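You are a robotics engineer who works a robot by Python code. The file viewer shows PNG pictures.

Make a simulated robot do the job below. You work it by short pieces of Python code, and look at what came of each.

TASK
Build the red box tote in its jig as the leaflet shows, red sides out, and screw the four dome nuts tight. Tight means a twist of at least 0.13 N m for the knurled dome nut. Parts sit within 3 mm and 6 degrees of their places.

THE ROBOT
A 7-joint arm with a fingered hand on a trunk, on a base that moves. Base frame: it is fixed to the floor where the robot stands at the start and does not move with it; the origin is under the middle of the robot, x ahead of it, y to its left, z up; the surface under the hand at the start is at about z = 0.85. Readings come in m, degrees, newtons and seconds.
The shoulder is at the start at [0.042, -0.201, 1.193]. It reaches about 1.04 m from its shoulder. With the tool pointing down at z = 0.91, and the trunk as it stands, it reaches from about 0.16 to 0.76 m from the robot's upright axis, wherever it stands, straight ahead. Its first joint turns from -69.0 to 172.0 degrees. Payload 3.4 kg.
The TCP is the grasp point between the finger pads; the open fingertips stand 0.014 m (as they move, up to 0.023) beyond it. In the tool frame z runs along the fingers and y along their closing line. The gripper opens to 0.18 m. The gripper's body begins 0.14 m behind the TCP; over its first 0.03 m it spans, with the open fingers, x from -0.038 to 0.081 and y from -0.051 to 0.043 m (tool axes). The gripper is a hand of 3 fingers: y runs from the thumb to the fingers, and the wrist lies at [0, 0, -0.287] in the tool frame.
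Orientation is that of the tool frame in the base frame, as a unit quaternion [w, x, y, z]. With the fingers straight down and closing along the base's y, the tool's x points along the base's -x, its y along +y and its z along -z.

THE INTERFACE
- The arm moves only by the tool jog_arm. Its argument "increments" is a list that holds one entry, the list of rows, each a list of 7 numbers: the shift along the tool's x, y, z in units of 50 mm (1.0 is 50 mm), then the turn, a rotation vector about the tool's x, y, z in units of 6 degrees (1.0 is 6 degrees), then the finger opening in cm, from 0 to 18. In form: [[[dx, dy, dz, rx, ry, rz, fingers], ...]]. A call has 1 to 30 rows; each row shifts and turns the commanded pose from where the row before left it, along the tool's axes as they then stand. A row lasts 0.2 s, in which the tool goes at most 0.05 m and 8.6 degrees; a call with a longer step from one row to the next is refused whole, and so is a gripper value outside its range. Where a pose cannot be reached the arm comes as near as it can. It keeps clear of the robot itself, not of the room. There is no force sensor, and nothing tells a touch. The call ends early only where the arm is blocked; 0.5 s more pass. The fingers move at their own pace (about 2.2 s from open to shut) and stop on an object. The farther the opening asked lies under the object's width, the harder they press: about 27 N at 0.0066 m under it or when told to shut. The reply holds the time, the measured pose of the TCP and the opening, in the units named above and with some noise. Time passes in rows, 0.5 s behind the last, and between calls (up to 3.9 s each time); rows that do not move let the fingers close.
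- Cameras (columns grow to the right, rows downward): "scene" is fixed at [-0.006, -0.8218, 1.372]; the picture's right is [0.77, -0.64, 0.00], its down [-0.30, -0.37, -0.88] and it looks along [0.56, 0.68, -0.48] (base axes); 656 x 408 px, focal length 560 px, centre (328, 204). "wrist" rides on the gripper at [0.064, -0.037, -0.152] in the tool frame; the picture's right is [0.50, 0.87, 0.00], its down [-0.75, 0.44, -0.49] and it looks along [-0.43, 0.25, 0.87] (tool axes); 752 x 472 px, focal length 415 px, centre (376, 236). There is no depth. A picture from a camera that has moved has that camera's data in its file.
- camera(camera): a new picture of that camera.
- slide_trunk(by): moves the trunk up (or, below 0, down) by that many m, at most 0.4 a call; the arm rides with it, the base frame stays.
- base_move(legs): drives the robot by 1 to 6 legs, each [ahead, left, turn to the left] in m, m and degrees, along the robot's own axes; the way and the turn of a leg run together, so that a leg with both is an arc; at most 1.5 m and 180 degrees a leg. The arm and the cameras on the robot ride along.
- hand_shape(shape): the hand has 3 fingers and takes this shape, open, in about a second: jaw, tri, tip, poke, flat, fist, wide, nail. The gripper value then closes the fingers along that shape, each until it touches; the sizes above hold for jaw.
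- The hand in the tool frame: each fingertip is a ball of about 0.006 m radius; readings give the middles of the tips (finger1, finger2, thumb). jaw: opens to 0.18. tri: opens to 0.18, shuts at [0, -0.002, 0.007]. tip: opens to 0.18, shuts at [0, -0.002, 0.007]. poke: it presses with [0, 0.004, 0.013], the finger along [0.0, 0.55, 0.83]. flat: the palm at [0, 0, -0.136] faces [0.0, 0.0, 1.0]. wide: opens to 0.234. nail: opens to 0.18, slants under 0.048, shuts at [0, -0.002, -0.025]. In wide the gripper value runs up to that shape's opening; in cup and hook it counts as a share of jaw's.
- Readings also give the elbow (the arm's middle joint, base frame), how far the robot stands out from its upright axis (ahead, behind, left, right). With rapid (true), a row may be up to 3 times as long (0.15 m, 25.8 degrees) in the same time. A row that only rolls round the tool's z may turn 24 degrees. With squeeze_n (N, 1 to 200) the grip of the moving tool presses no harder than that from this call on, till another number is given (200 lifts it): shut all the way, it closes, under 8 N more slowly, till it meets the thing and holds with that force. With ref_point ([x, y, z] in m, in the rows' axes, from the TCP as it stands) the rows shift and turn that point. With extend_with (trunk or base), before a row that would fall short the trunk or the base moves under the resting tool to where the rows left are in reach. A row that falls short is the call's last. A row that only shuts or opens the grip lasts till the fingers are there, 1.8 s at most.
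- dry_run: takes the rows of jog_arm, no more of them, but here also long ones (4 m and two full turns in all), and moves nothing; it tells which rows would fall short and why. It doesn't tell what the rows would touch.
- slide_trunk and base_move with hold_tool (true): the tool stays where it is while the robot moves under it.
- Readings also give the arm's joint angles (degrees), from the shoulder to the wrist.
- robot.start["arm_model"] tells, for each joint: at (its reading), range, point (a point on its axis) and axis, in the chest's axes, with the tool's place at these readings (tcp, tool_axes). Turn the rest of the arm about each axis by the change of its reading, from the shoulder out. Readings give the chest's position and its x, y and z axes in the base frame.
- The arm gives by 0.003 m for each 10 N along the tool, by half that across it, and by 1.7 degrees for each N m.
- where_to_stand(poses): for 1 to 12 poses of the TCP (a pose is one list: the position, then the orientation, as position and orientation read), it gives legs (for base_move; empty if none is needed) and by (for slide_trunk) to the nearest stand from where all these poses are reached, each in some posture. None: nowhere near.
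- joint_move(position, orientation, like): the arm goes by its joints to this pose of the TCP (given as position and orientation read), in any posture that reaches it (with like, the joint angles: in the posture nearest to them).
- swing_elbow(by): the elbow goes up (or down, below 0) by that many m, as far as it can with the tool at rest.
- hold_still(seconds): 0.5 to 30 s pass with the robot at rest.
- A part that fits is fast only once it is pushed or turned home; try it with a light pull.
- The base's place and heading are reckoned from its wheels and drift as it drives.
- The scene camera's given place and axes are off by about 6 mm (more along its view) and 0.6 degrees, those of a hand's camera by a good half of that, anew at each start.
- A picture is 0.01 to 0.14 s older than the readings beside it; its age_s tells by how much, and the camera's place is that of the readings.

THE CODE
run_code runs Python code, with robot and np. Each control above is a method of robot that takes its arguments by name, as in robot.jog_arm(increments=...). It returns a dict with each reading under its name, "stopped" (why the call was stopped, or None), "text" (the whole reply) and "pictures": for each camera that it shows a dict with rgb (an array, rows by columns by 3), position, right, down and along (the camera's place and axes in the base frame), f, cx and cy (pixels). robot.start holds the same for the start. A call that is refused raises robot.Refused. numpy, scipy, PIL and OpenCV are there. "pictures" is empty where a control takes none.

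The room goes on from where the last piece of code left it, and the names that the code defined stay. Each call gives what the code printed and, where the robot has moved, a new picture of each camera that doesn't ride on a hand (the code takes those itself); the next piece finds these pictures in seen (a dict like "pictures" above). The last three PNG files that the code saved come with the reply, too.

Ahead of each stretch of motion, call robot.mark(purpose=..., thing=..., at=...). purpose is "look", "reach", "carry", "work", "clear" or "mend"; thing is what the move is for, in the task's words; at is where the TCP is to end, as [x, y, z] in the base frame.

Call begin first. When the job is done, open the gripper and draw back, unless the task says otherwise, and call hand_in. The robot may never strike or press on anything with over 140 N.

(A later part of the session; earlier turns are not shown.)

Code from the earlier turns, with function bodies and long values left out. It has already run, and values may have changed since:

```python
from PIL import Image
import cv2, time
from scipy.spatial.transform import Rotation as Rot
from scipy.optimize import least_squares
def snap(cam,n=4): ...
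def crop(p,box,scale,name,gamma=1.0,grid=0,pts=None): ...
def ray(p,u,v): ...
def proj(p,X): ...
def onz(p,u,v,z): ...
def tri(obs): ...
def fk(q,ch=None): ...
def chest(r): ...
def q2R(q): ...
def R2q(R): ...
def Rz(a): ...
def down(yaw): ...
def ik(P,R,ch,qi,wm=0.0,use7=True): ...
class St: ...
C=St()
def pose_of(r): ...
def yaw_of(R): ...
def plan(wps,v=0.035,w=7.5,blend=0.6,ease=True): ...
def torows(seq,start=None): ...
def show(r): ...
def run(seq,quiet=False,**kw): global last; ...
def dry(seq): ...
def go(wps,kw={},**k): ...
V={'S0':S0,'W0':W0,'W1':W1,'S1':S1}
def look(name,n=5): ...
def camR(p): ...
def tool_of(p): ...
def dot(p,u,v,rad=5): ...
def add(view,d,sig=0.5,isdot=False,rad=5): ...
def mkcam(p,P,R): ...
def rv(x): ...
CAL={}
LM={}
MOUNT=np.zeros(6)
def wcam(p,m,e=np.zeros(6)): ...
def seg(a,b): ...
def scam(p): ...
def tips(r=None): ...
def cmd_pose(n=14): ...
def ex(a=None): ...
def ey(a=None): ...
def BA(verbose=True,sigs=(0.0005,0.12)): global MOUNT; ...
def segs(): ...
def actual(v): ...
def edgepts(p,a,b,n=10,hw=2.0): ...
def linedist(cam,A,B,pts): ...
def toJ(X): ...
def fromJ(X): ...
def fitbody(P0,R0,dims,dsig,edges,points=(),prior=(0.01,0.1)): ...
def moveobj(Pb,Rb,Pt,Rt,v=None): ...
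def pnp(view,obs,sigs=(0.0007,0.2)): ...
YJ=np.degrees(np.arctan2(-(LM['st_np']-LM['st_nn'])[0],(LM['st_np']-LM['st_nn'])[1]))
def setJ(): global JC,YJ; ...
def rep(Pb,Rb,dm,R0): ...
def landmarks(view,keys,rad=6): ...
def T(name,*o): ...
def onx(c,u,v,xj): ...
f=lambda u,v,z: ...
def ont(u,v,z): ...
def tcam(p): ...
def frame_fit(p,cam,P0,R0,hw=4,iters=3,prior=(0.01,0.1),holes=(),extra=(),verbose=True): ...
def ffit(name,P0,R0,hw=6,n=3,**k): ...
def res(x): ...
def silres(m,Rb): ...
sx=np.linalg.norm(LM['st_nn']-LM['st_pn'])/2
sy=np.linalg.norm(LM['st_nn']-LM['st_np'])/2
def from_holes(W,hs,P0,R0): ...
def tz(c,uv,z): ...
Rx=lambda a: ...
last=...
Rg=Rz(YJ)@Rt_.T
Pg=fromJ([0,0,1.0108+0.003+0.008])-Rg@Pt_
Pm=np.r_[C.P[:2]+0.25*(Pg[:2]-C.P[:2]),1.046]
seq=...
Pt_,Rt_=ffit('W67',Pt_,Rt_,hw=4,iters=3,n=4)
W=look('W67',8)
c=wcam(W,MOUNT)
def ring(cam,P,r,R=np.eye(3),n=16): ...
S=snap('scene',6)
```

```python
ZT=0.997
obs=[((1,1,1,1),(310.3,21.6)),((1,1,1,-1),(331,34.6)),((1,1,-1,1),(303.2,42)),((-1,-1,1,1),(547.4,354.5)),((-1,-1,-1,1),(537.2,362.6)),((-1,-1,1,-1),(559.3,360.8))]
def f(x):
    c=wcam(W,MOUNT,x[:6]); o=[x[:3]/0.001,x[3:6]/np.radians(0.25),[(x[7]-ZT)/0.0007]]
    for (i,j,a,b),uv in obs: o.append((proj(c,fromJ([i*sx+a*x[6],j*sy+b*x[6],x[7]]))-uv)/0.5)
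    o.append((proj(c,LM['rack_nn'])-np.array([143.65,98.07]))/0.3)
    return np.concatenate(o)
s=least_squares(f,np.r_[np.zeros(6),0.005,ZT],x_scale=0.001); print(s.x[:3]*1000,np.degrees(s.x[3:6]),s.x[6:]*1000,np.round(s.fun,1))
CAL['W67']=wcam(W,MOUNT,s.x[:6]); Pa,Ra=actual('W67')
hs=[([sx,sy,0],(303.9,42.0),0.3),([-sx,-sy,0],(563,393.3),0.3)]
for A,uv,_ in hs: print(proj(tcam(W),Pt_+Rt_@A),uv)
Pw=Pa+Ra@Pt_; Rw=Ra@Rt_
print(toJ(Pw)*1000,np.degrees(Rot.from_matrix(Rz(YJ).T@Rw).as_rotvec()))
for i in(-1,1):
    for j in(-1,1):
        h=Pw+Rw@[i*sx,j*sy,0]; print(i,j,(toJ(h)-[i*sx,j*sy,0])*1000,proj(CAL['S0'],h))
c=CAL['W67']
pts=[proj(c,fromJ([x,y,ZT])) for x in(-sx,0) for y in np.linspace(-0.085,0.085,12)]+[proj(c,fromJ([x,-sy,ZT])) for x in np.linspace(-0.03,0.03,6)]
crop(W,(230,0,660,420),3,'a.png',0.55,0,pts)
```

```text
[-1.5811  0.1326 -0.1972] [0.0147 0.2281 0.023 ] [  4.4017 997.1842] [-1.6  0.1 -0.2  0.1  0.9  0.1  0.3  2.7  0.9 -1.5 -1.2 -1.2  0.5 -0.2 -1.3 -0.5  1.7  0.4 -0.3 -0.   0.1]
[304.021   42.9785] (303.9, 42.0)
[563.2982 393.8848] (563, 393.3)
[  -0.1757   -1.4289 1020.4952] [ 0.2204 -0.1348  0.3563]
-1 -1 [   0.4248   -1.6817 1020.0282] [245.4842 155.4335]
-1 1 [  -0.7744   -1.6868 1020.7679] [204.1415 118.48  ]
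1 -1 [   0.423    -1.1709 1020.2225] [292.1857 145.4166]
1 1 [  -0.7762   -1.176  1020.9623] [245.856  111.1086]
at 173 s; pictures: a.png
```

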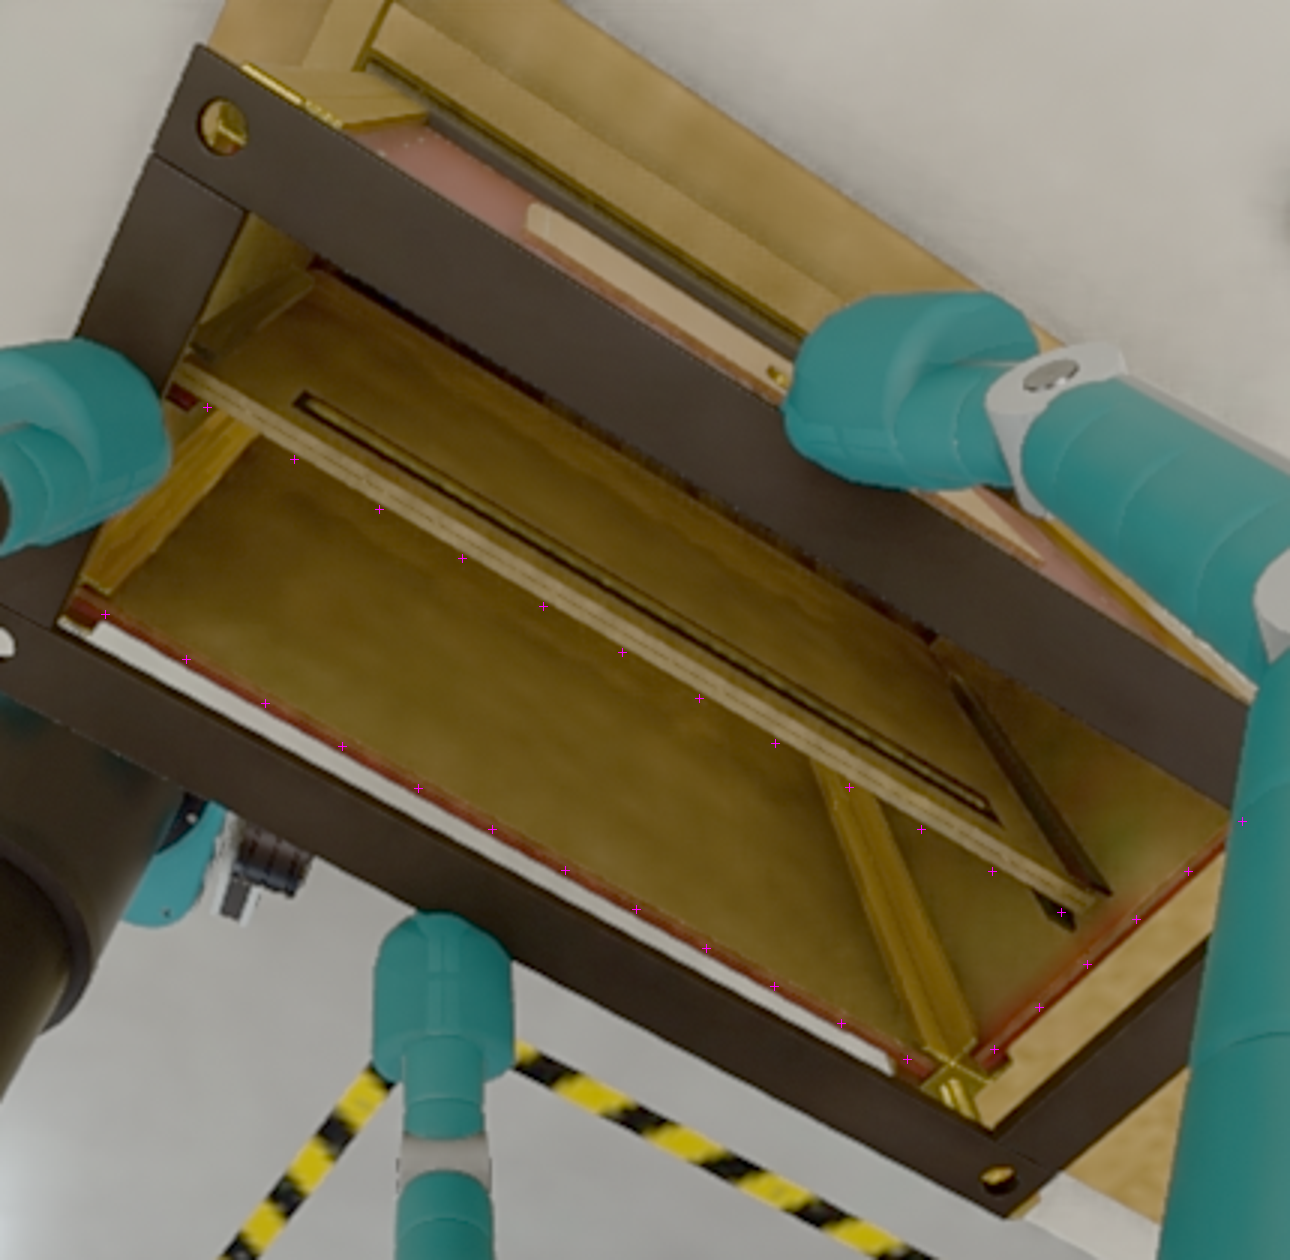

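```python
cands=[]
for k,v in V.items():
    if k[0]!='W': continue
    c=CAL.get(k) or wcam(v,MOUNT)
    for st in('st_pp','st_nn','st_pn','st_np'):
        d=LM[st]-c['position']
        if d@c['along']>0.03:
            uv=proj(c,LM[st])
            if 20<uv[0]<730 and 20<uv[1]<450 and d@c['along']<0.22:
                q=v['rgb'][int(uv[1])-3:int(uv[1])+4,int(uv[0])-3:int(uv[0])+4].reshape(-1,3).mean(0)
                if q[0]>q[2]*1.4: cands.append((d@c['along'],k,st,uv))
cands.sort(key=lambda t:t[0]); tiles=[]
for d,k,st,uv in cands[:12]:
    c=CAL.get(k) or wcam(V[k],MOUNT); u,v=proj(c,LM[st]-[0,0,0.01]).astype(int); u=min(max(u,30),722); v=min(max(v,30),442)
    a=crop(V[k],(u-30,v-30,u+30,v+30),6,'t.png',0.55,10); cv2.putText(a,k+st,(5,350),0,0.7,(255,0,255),2); tiles.append(a); print(k,st,round(d,3),k in CAL)
Image.fromarray(np.vstack([np.hstack(tiles[i:i+4]) for i in range(0,len(tiles)//4*4,4)])).save('a.png')
```

```text
W20 st_pp 0.124 False
W20 st_pn 0.125 False
W26 st_pn 0.142 False
W32 st_np 0.15 False
W32 st_nn 0.154 False
W14 st_np 0.156 False
W14 st_pp 0.157 False
W8 st_pn 0.158 False
W8 st_nn 0.158 False
W67 st_pp 0.162 True
W20 st_nn 0.168 False
W67 st_np 0.197 True
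at 173 s; pictures: t.png, a.png
```

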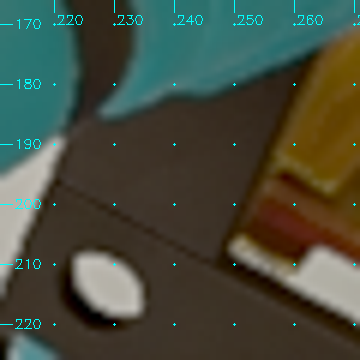

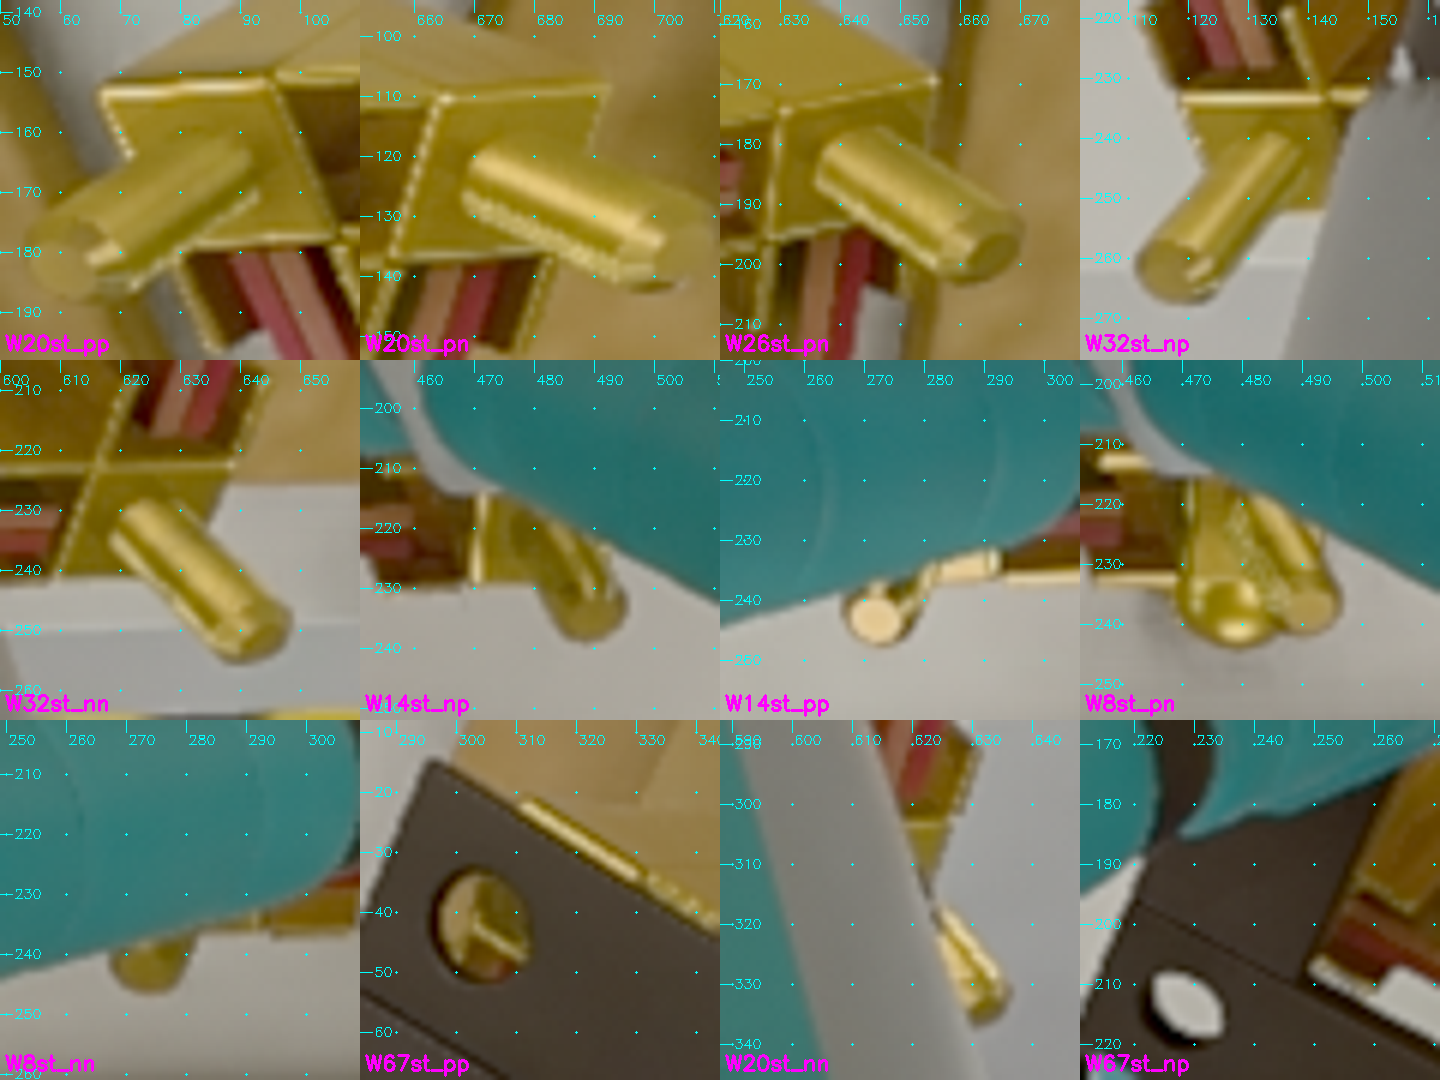

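```python
obs=[((1,1,1,1),(310.8,21.9)),((1,1,1,-1),(331,34.6)),((-1,-1,1,1),(547.4,354.5)),((-1,-1,-1,1),(537.2,362.6)),((-1,-1,1,-1),(559.3,360.8))]
def f(x):
    c=wcam(W,MOUNT,x[:6]); o=[x[:3]/0.001,x[3:6]/np.radians(0.25),[(x[7]-ZT)/0.0007]]
    for (i,j,a,b),uv in obs: o.append((proj(c,fromJ([i*sx+a*x[6],j*sy+b*x[6],x[7]]))-uv)/0.5)
    o.append((proj(c,LM['rack_nn'])-np.array([143.65,98.07]))/0.4)
    o.append(linedist(c,fromJ([sx-x[6],0.09,x[7]]),fromJ([sx-x[6],0.1,x[7]]),np.array([[310.3,47.1]]))/0.5)
    return np.concatenate(o)
s=least_squares(f,np.r_[np.zeros(6),0.005,ZT],x_scale=0.001); print(s.x[:3]*1000,np.degrees(s.x[3:6]),s.x[6:]*1000,np.round(s.fun,1))
CAL['W67']=c=wcam(W,MOUNT,s.x[:6]); Pa,Ra=actual('W67')
hs=[([sx,sy,0],(303.9,42.2),0.15),([-sx,-sy,0],(563,393.5),0.15),([-sx,sy,0],(228.2,214.0),0.3)]
Pt_,Rt_,_=frame_fit(W,tcam(W),Pt_,Rt_,hw=3,holes=hs)
Pw=Pa+Ra@Pt_; Rw=Ra@Rt_
print(toJ(Pw)*1000,np.degrees(Rot.from_matrix(Rz(YJ).T@Rw).as_rotvec()))
for i in(-1,1):
    for j in(-1,1):
        h=Pw+Rw@[i*sx,j*sy,0]; print(i,j,(toJ(h)-[i*sx,j*sy,0])*1000,proj(CAL['S0'],h))
crop(W,(285,15,345,60),20,'a.png',0.6,10,ring(c,LM['st_pp'],0.0019)+ring(c,LM['st_pp']-[0,0,0.001],0.0025)+ring(tcam(W),Pt_+Rt_@[sx,sy,0],0.0033,Rt_))
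crop(W,(525,340,585,405),16,'b.png',0.5,10,ring(c,LM['st_nn']-[0,0,0.0138],0.0025,n=10)+ring(c,LM['st_nn']-[0,0,0.007],0.0025,n=10)+ring(tcam(W),Pt_+Rt_@[-sx,-sy,0],0.0033,Rt_))
```

```text
[-1.503   0.175  -0.1862] [0.0007 0.2487 0.0162] [  4.4237 997.1943] [-1.5  0.2 -0.2  0.   1.   0.1  0.3  1.7  0.5 -1.3 -0.9 -0.3 -1.4 -0.6  1.7  0.5 -0.3 -0.1  0.2  0.4]
n 96 mad 0.09132466181225125 grow 0.060165390279884 pts [ 0.4  4.9  1.   2.1 -1.4  3.1]
[  -0.1272   -1.3667 1020.5616] [ 0.224  -0.2339  0.3269]
-1 -1 [   0.4244   -1.5986 1020.0177] [245.464  155.4212]
-1 1 [  -0.6767   -1.6032 1020.769 ] [204.1779 118.457 ]
1 -1 [   0.4223   -1.1302 1020.3542] [292.1722 145.3335]
1 1 [  -0.6787   -1.1348 1021.1055] [245.8906 111.0216]
at 173 s; pictures: a.png, b.png
```

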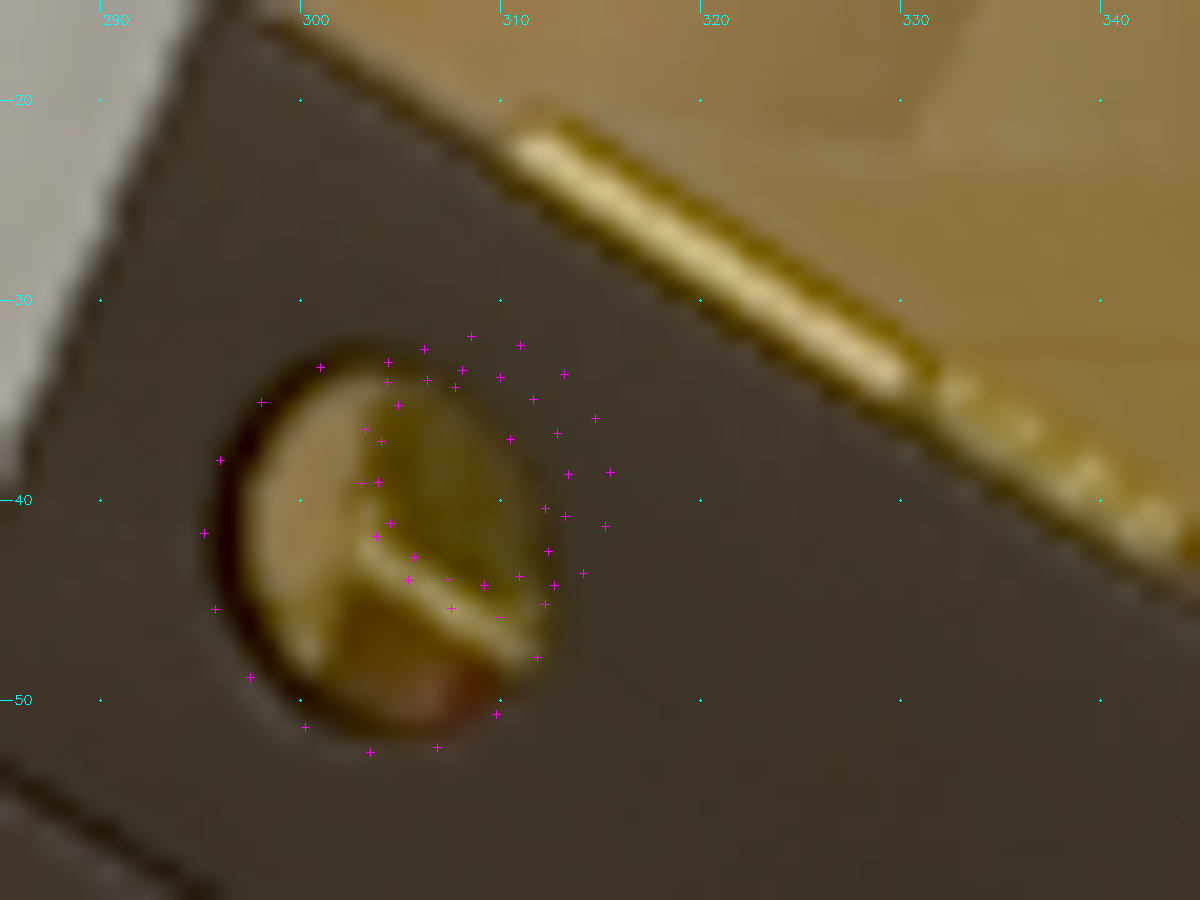

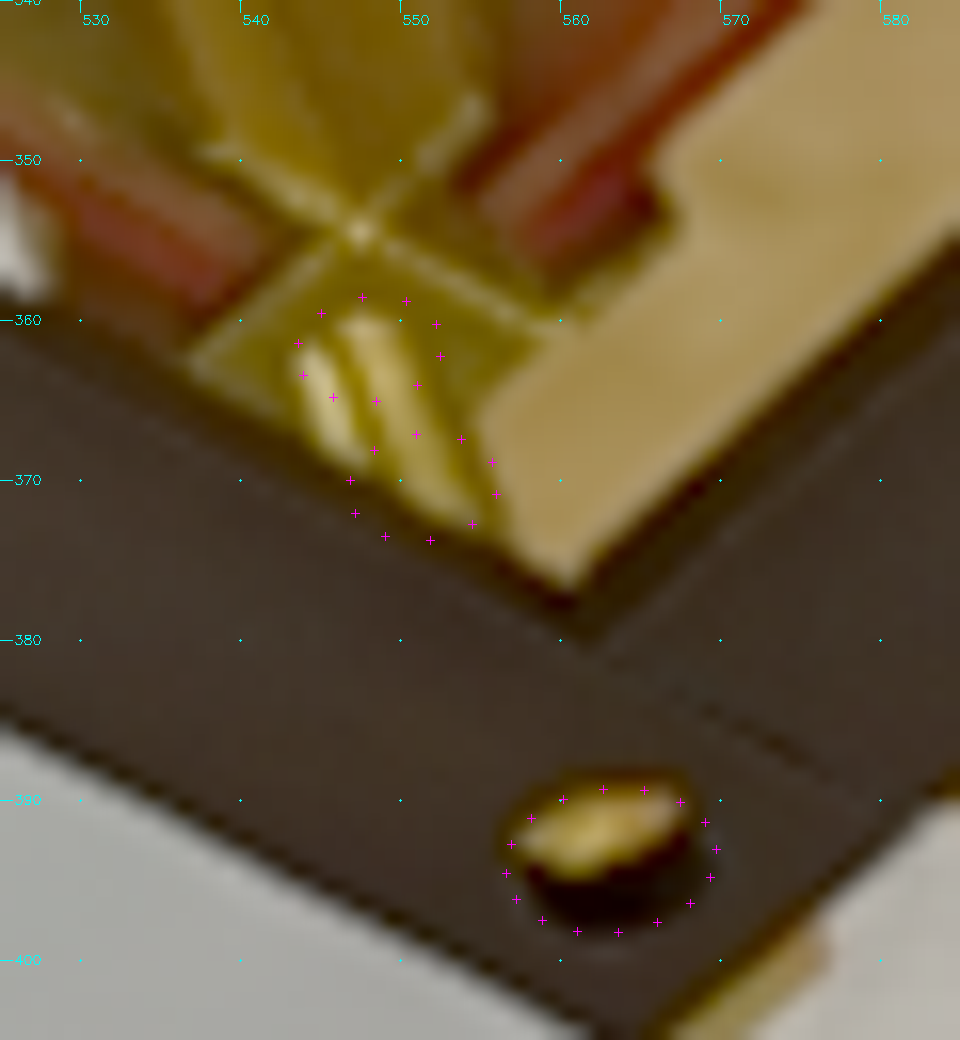

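```python
Pn,Rn=moveobj(Pw,Rw,fromJ([0,-0.0001,1.0108+0.003+0.0015]),Rz(YJ),'W67')
print((Pn-C.P)*1000)
go([(Pn,Rn,None,0.003)],blend=0.4)
W=look('W68',8)
Pt_,Rt_,_=frame_fit(W,tcam(W),Pt_,Rt_,hw=3,holes=hs); print(Pt_*1000)
c=wcam(W,MOUNT,s.x[:6])
crop(W,(285,15,345,60),20,'a.png',0.6,10)
crop(W,(525,345,590,410),16,'b.png',0.5,10)
print(proj(c,LM['st_pp']),proj(c,LM['st_nn']-[0,0,0.0138]),landmarks('W68',['rack_nn']))
S=snap('scene',6); crop(S,(190,95,320,185),10,'c.png',0.7,10)
```

```text
[ 0.6147  1.214  -5.4177]
t 174.2 P [0.48   0.0047 1.0251] err mm [-0.2 -0.7 -0.5] rot err [-0.01 -0.04 -0.03] yaw 169.7 gap 0.0959 q [74.5, 53.7, -70.3, 108.6, -94.4, 94.2, -26.9] stopped None
n 86 mad 0.13327860485904805 grow 0.025767908294417635 pts [ 0.7  3.3  0.5  2.8 -1.8  2.5]
[-0.1024 40.6698  4.8782]
[310.5387  40.2677] [558.3672 366.5944] [('rack_nn', (np.float64(140.33), np.float64(102.61)), 0.25)]
at 174 s; pictures: scene, a.png, b.png, c.png
```

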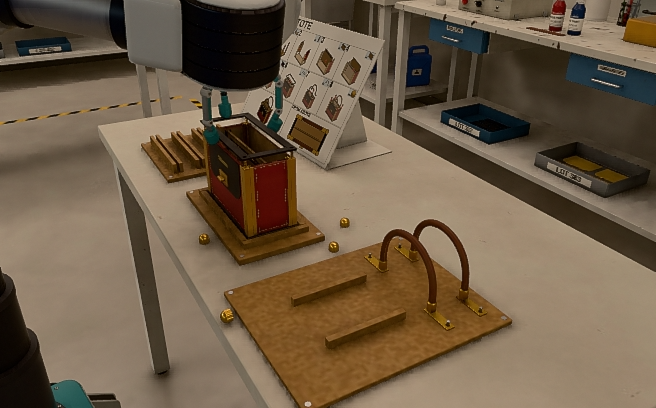

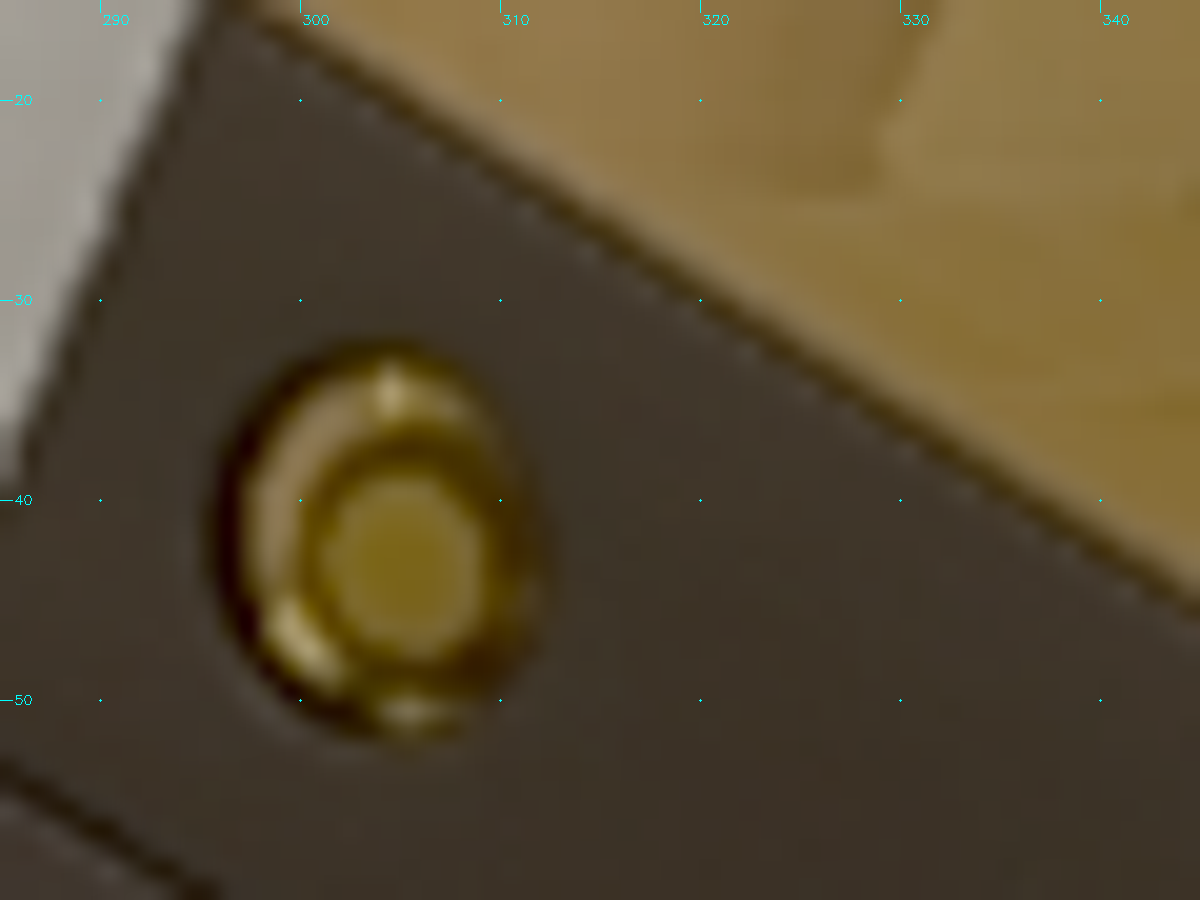

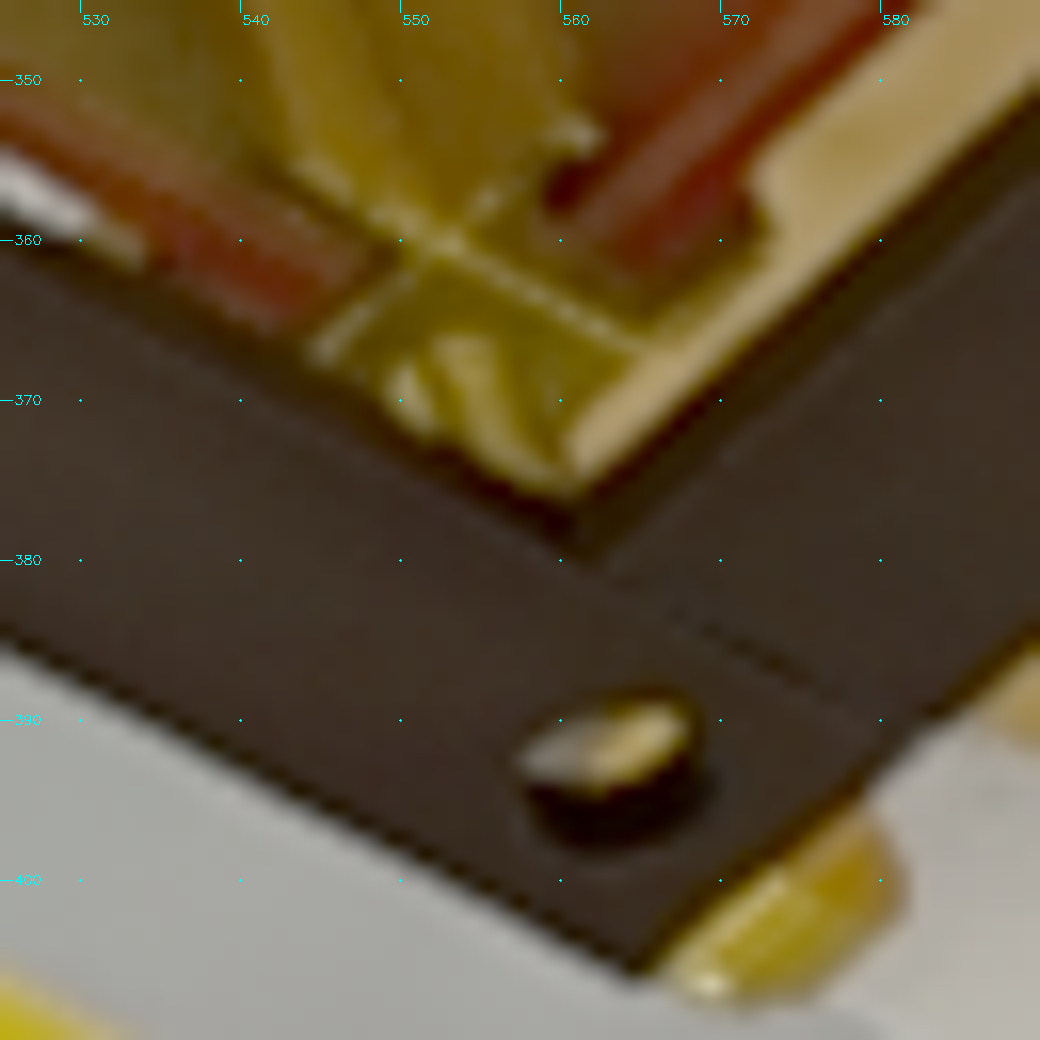

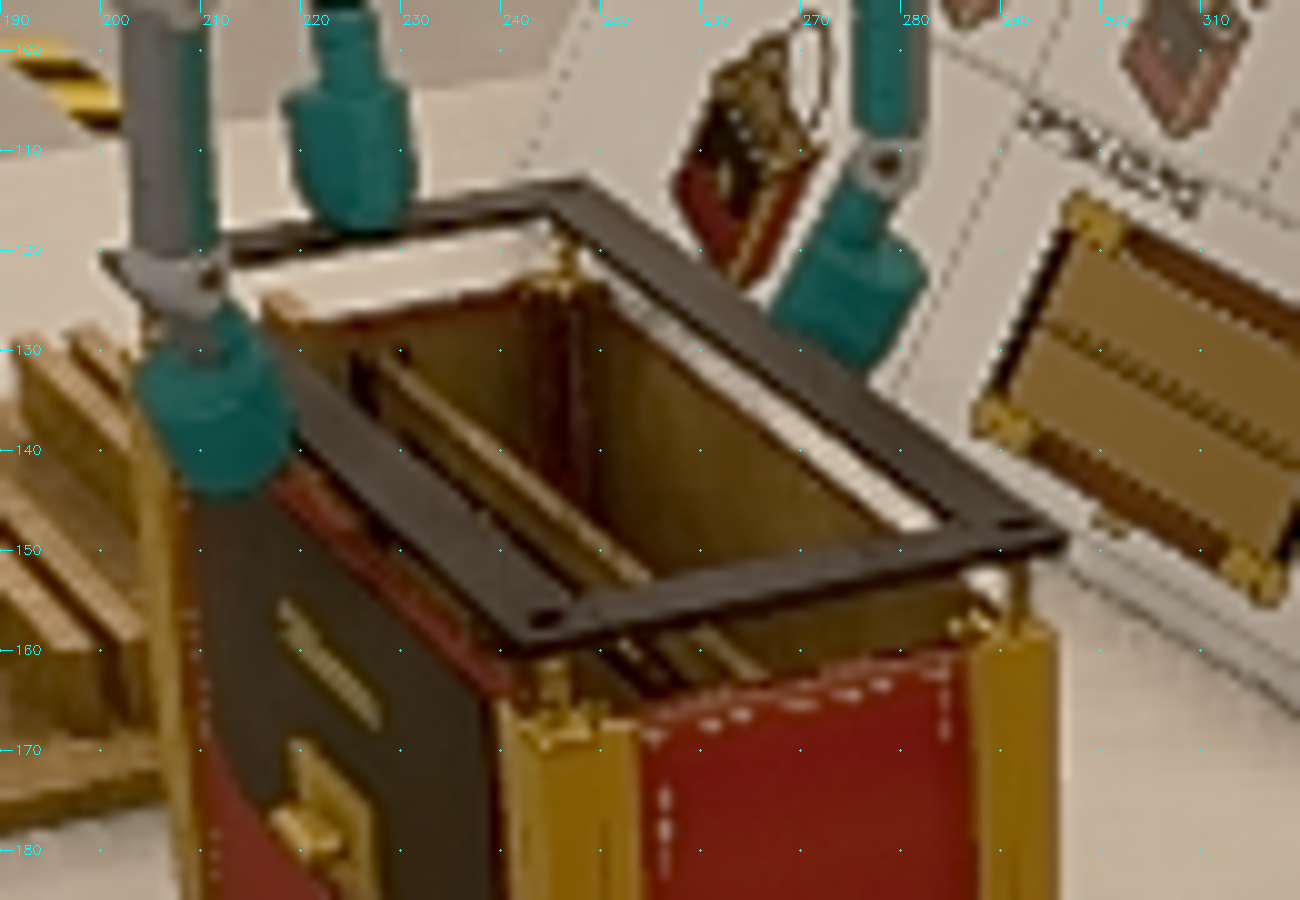

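```python
a_=s.x[6]
pnp('W68',[('st_pp',(305.2,43.2),0.3),(fromJ([-sx+a_,-sy+a_,ZT]),(552.8,360.2),0.4),(fromJ([-sx+a_,-sy-a_,ZT]),(565.3,366.8),0.6),('rack_nn',(140.33,102.61),0.5)],sigs=(0.001,0.25))
Pa,Ra=actual('W68'); Pw=Pa+Ra@Pt_; Rw=Ra@Rt_
print(toJ(Pw)*1000,np.degrees(Rot.from_matrix(Rz(YJ).T@Rw).as_rotvec()))
for i in(-1,1):
    for j in(-1,1):
        h=Pw+Rw@[i*sx,j*sy,0]; print(i,j,(toJ(h)-[i*sx,j*sy,0])*1000,proj(CAL['S0'],h),proj(CAL['S0'],fromJ([i*sx,j*sy,h[2]])))
```

```text
W68 e [ 0.1919 -1.5813 -0.2594] [0.0141 0.0277 0.0878] res [ 0.1  0.1  0.  -0.2  0.2  0.2 -0.1  0.1]
[   0.076    -0.1704 1015.0987] [ 0.0174 -0.0126 -0.3069]
-1 -1 [  -0.4396    0.0512 1015.0603] [244.7521 158.0595] [245.0246 158.016 ]
-1 1 [   0.5928    0.0484 1015.1191] [204.8531 121.0005] [204.5511 121.0626]
1 -1 [  -0.4407   -0.3892 1015.0783] [291.5785 148.2702] [291.7125 148.139 ]
1 1 [   0.5916   -0.392  1015.1371] [246.5631 113.8091] [246.1937 113.7994]
at 174 s; pictures: none, as the robot has not moved
```

```python
Pn,Rn=moveobj(Pw,Rw,fromJ([0,0,1.0103]),Rz(YJ-0.05),'W68')
print((Pn-C.P)*1000)
go([(np.r_[Pn[:2],C.P[2]-0.0006],Rn,None,0.002),(Pn,Rn,None,0.002)],blend=0.3)
P,R=ffit('W69',Pt_,Rt_,hw=5,n=4)
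W=V['W69']; crop(W,(285,15,345,60),12,'b.png',0.6,10)
S=snap('scene',4); crop(S,(190,95,320,185),8,'c.png',0.7,10)
```

```text
[-0.2189  0.2154 -4.8109]
t 175.3 P [0.4804 0.0047 1.0205] err mm [ 0.4 -0.9 -0.2] rot err [ 0.   -0.05 -0.28] yaw 169.7 gap 0.096 q [74.1, 53.8, -70.5, 108.6, -94.8, 93.7, -27.0] stopped None
n 70 mad 0.08107950372208822 grow 0.07595709202088123 pts []
frame in tool [-0.0668 40.8343  4.7899] [-5.8733  0.3468  0.049 ]
at 175 s; pictures: scene, a.png, b.png, c.png
```

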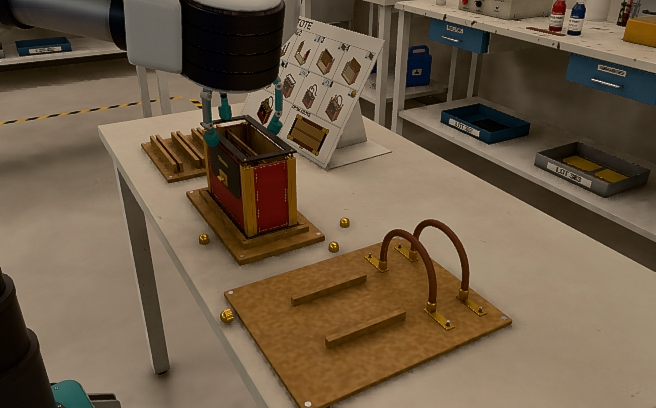

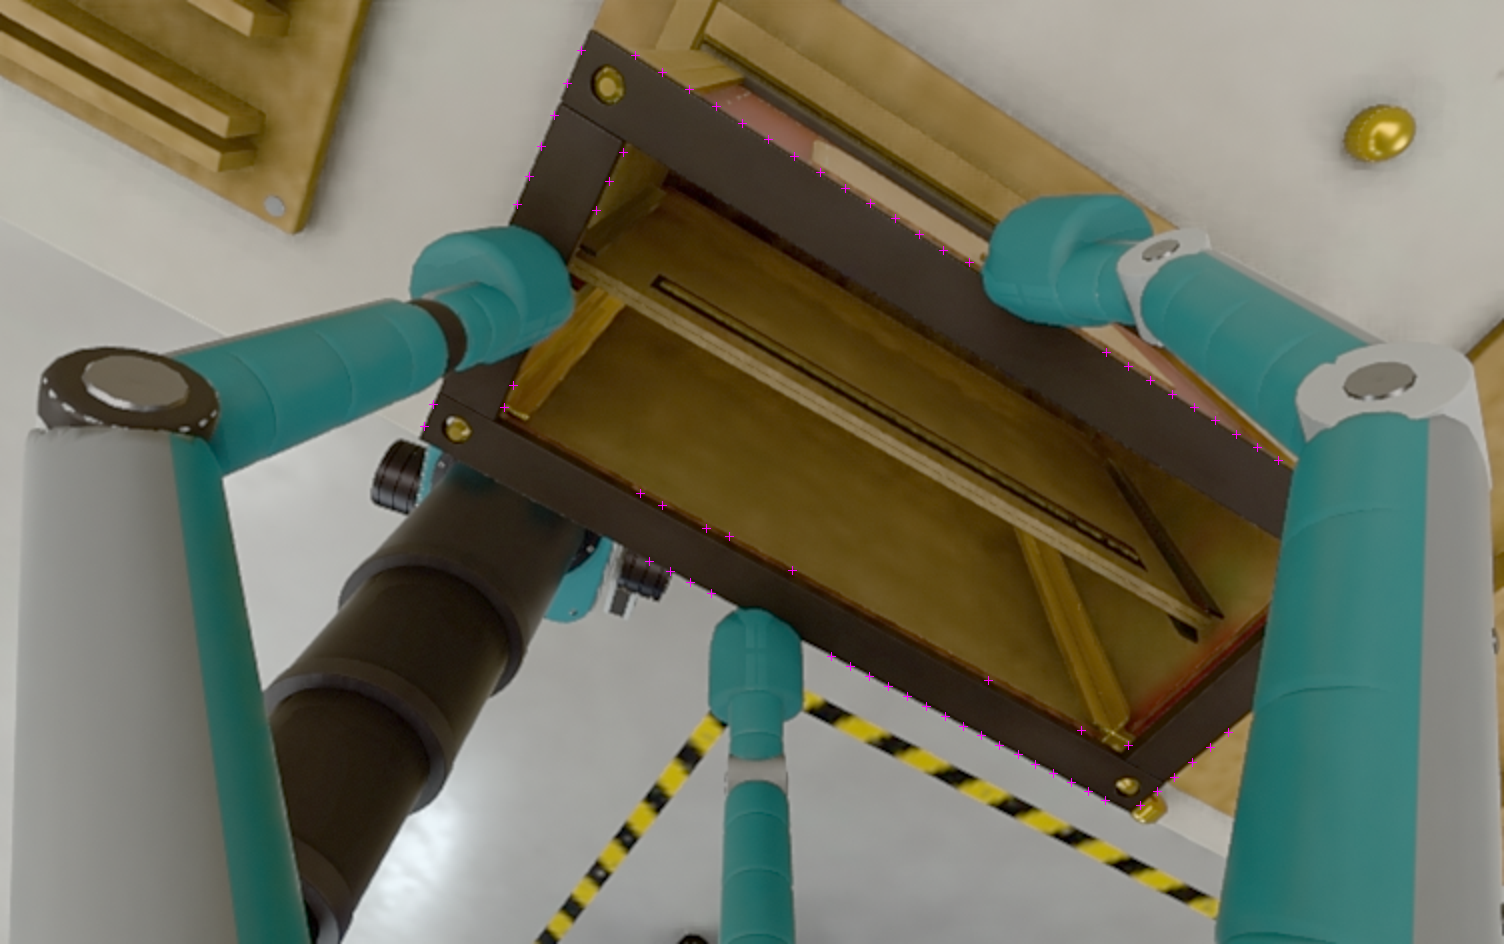

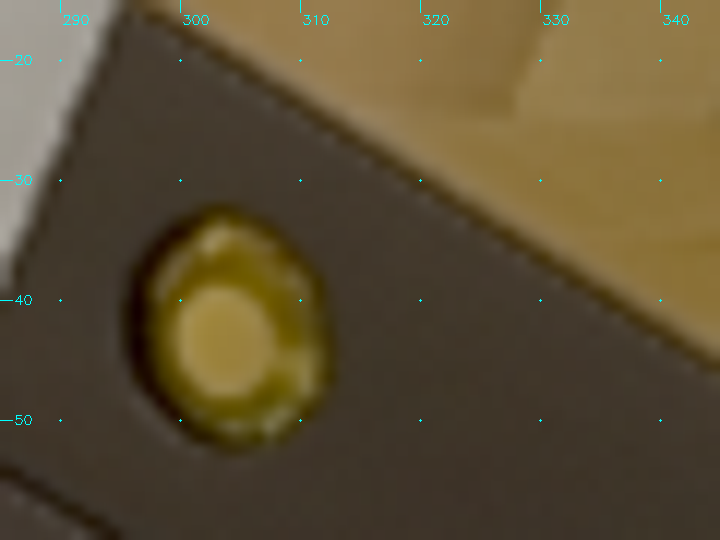

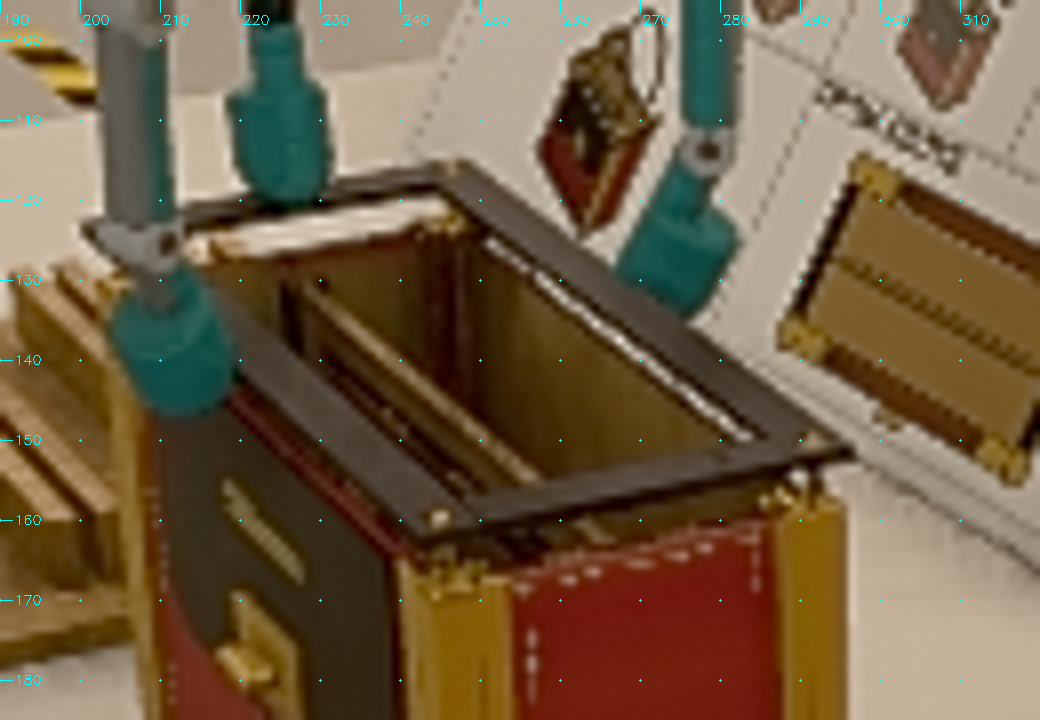

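```python
go([(C.P-[0,0,0.0101],None,None,0.003)],blend=0.4)
P,R=ffit('W70',Pt_,Rt_,hw=5,n=3)
robot.mark(purpose='clear',thing='top frame',at=(C.P+[0,0,0.04]).tolist())
run([(C.P,C.R,11.9)],quiet=True); print(last['fingertips'])
W=look('W71',3); crop(W,(0,0,752,472),2,'b.png',0.6)
S=snap('scene',4); crop(S,(190,95,320,185),8,'c.png',0.7,10)
```

```text
t 176.6 P [0.4804 0.006  1.012 ] err mm [0.4 0.4 1.4] rot err [ 0.12 -0.06 -0.4 ] yaw 169.5 gap 0.0959 q [73.3, 53.8, -70.8, 108.7, -95.6, 92.9, -27.1] stopped None
n 98 mad 0.07850725097530575 grow 0.09998237971062654 pts []
frame in tool [ 0.     40.9369  4.9341] [-5.8147  0.2764 -0.021 ]
[[0.0508, 0.0338, 0.008], [-0.0512, 0.032, 0.0082], [0.0004, -0.0654, 0.0061]]
at 178 s; pictures: scene, a.png, b.png, c.png
```

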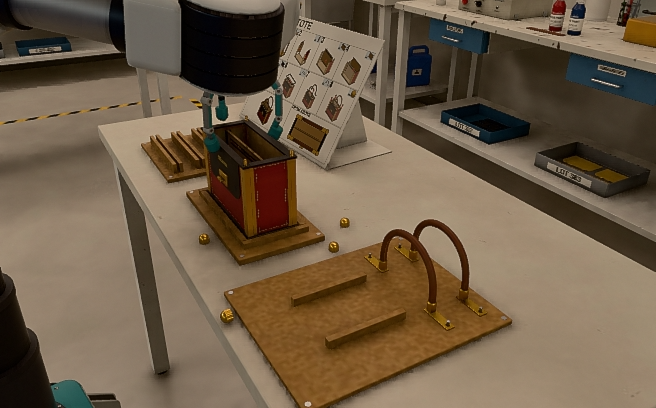

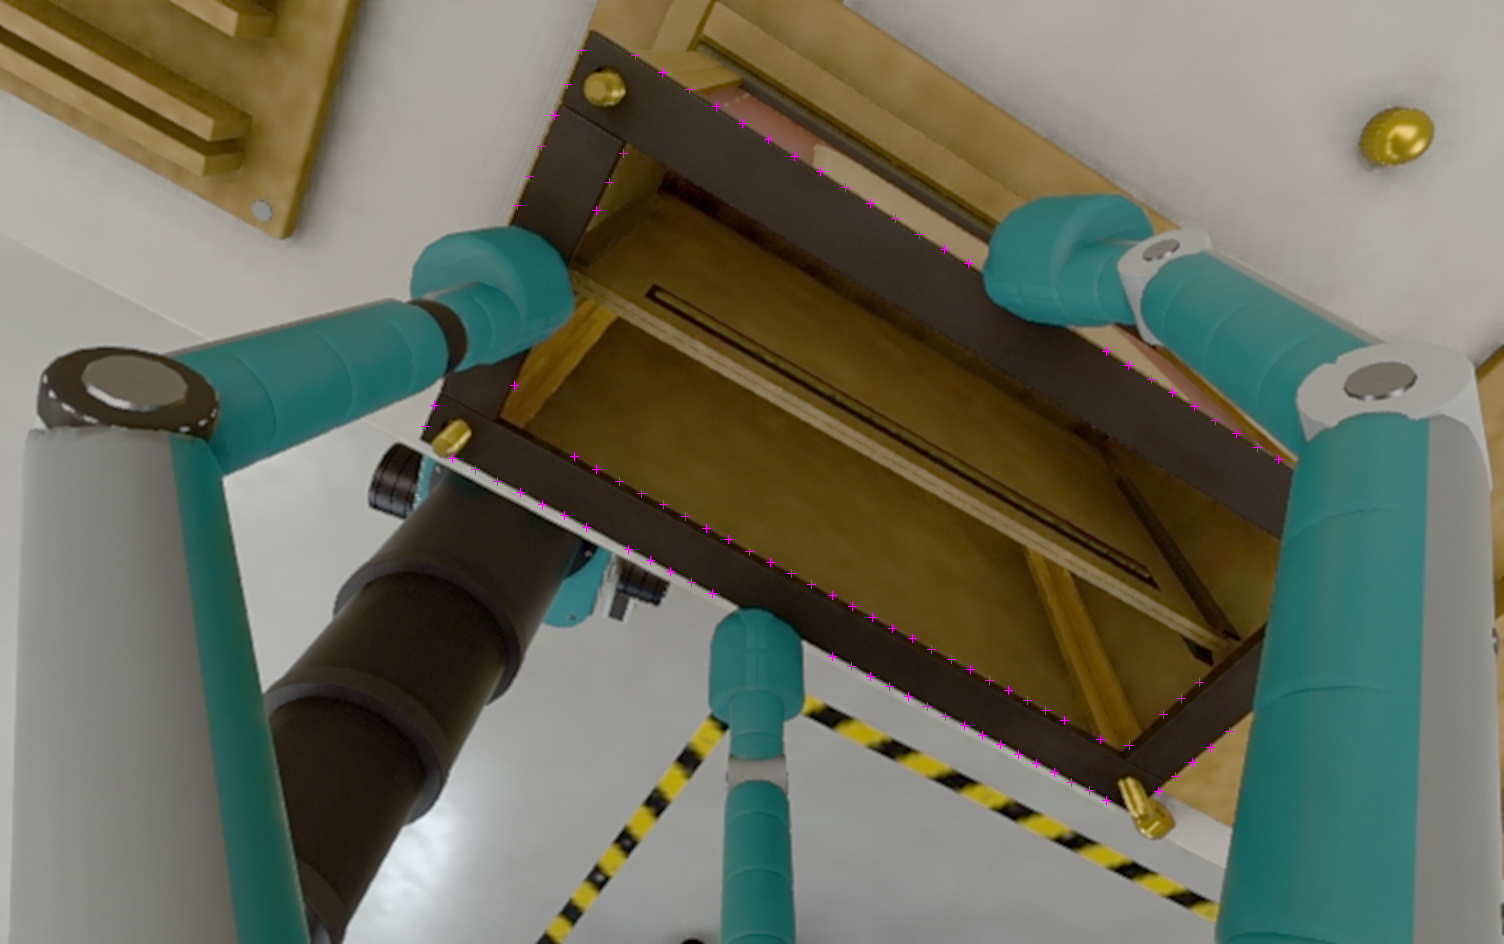

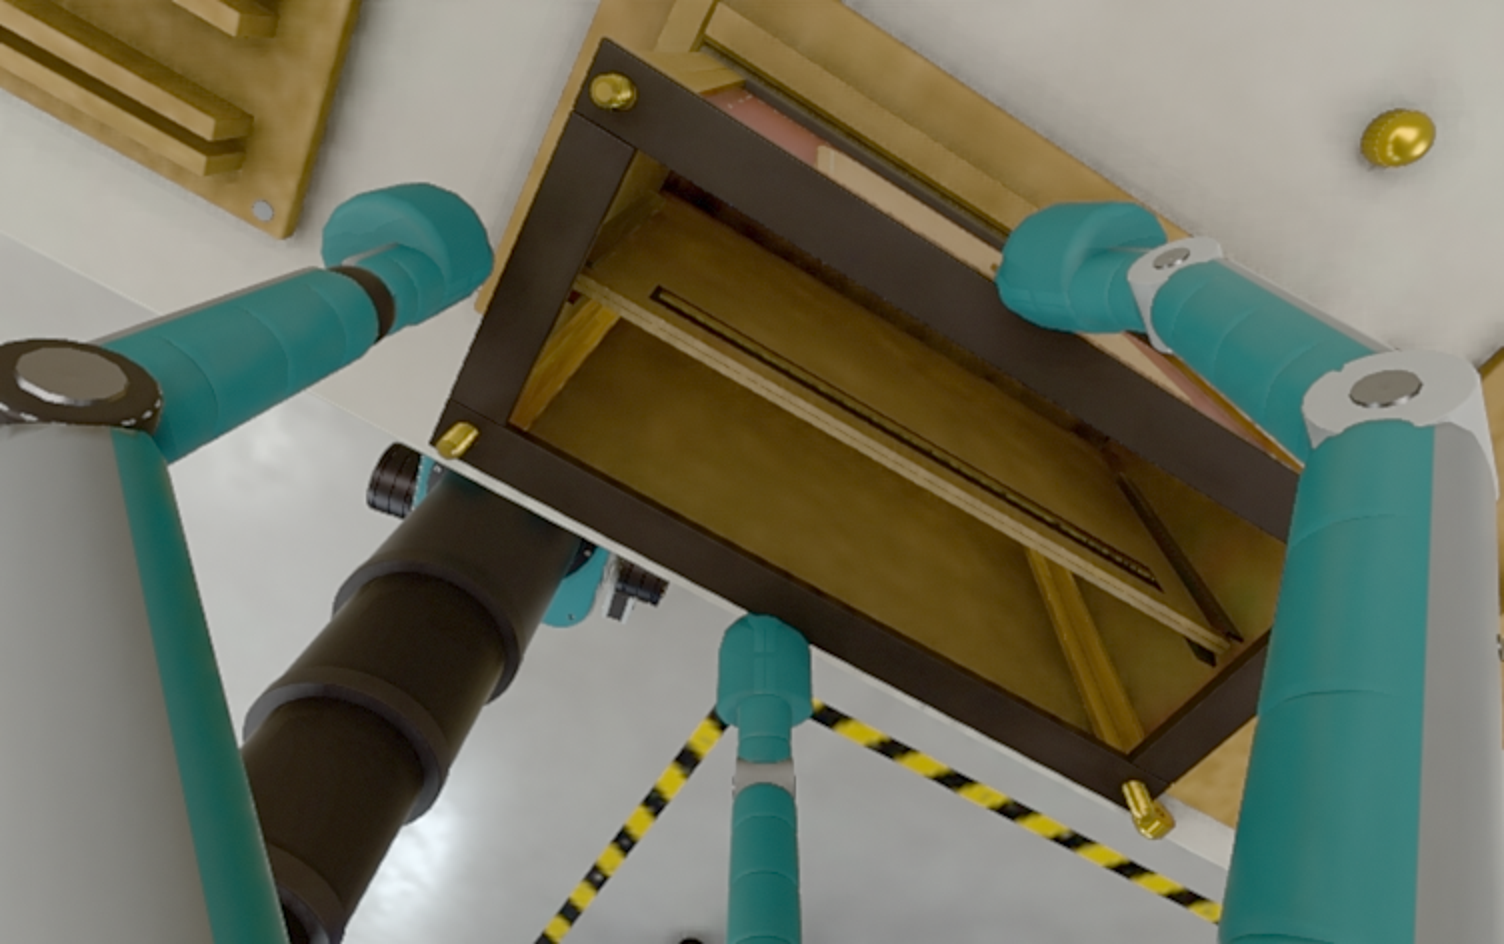

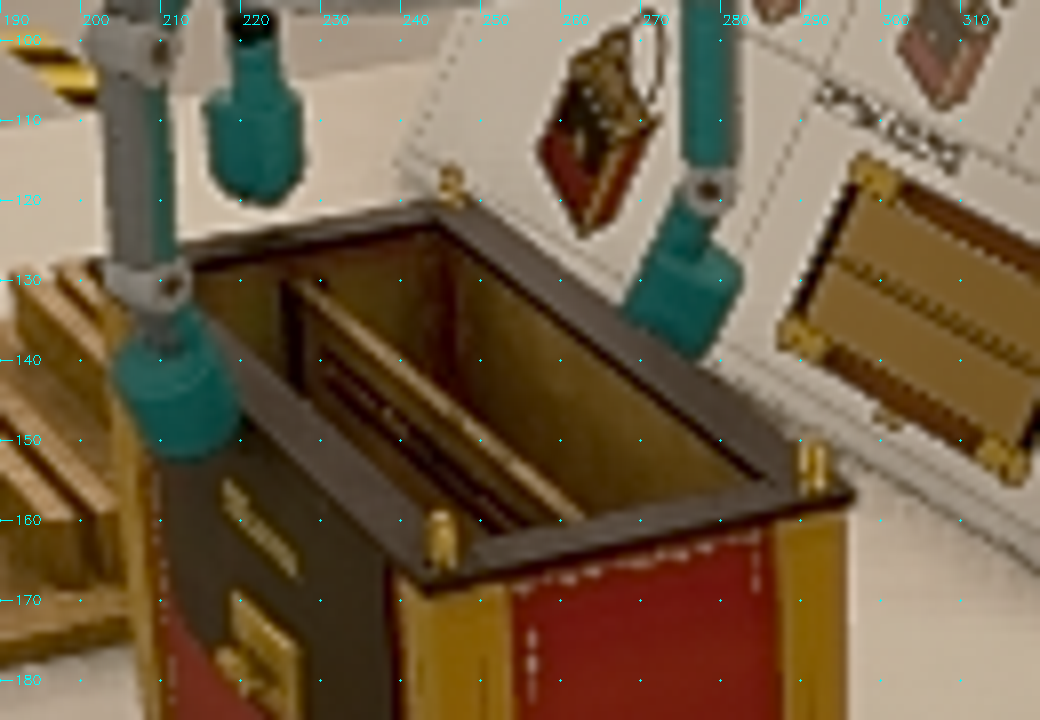

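```python
run([(C.P,C.R,13.5)]); print(last['fingertips'])
W=look('W72',3); crop(W,(0,0,752,472),2,'b.png',0.6)
```

```text
t 179.7 P [0.4795 0.0055 1.012 ] err mm [-0.5 -0.1  1.4] rot err [ 0.   -0.05 -0.28] yaw 169.7 gap 0.1361 q [73.2, 53.8, -70.9, 108.6, -95.6, 92.9, -27.1] stopped None
[[0.063, 0.0366, 0.0082], [-0.0632, 0.0365, 0.0087], [0.0003, -0.0738, 0.0061]]
at 180 s; pictures: scene, b.png
```

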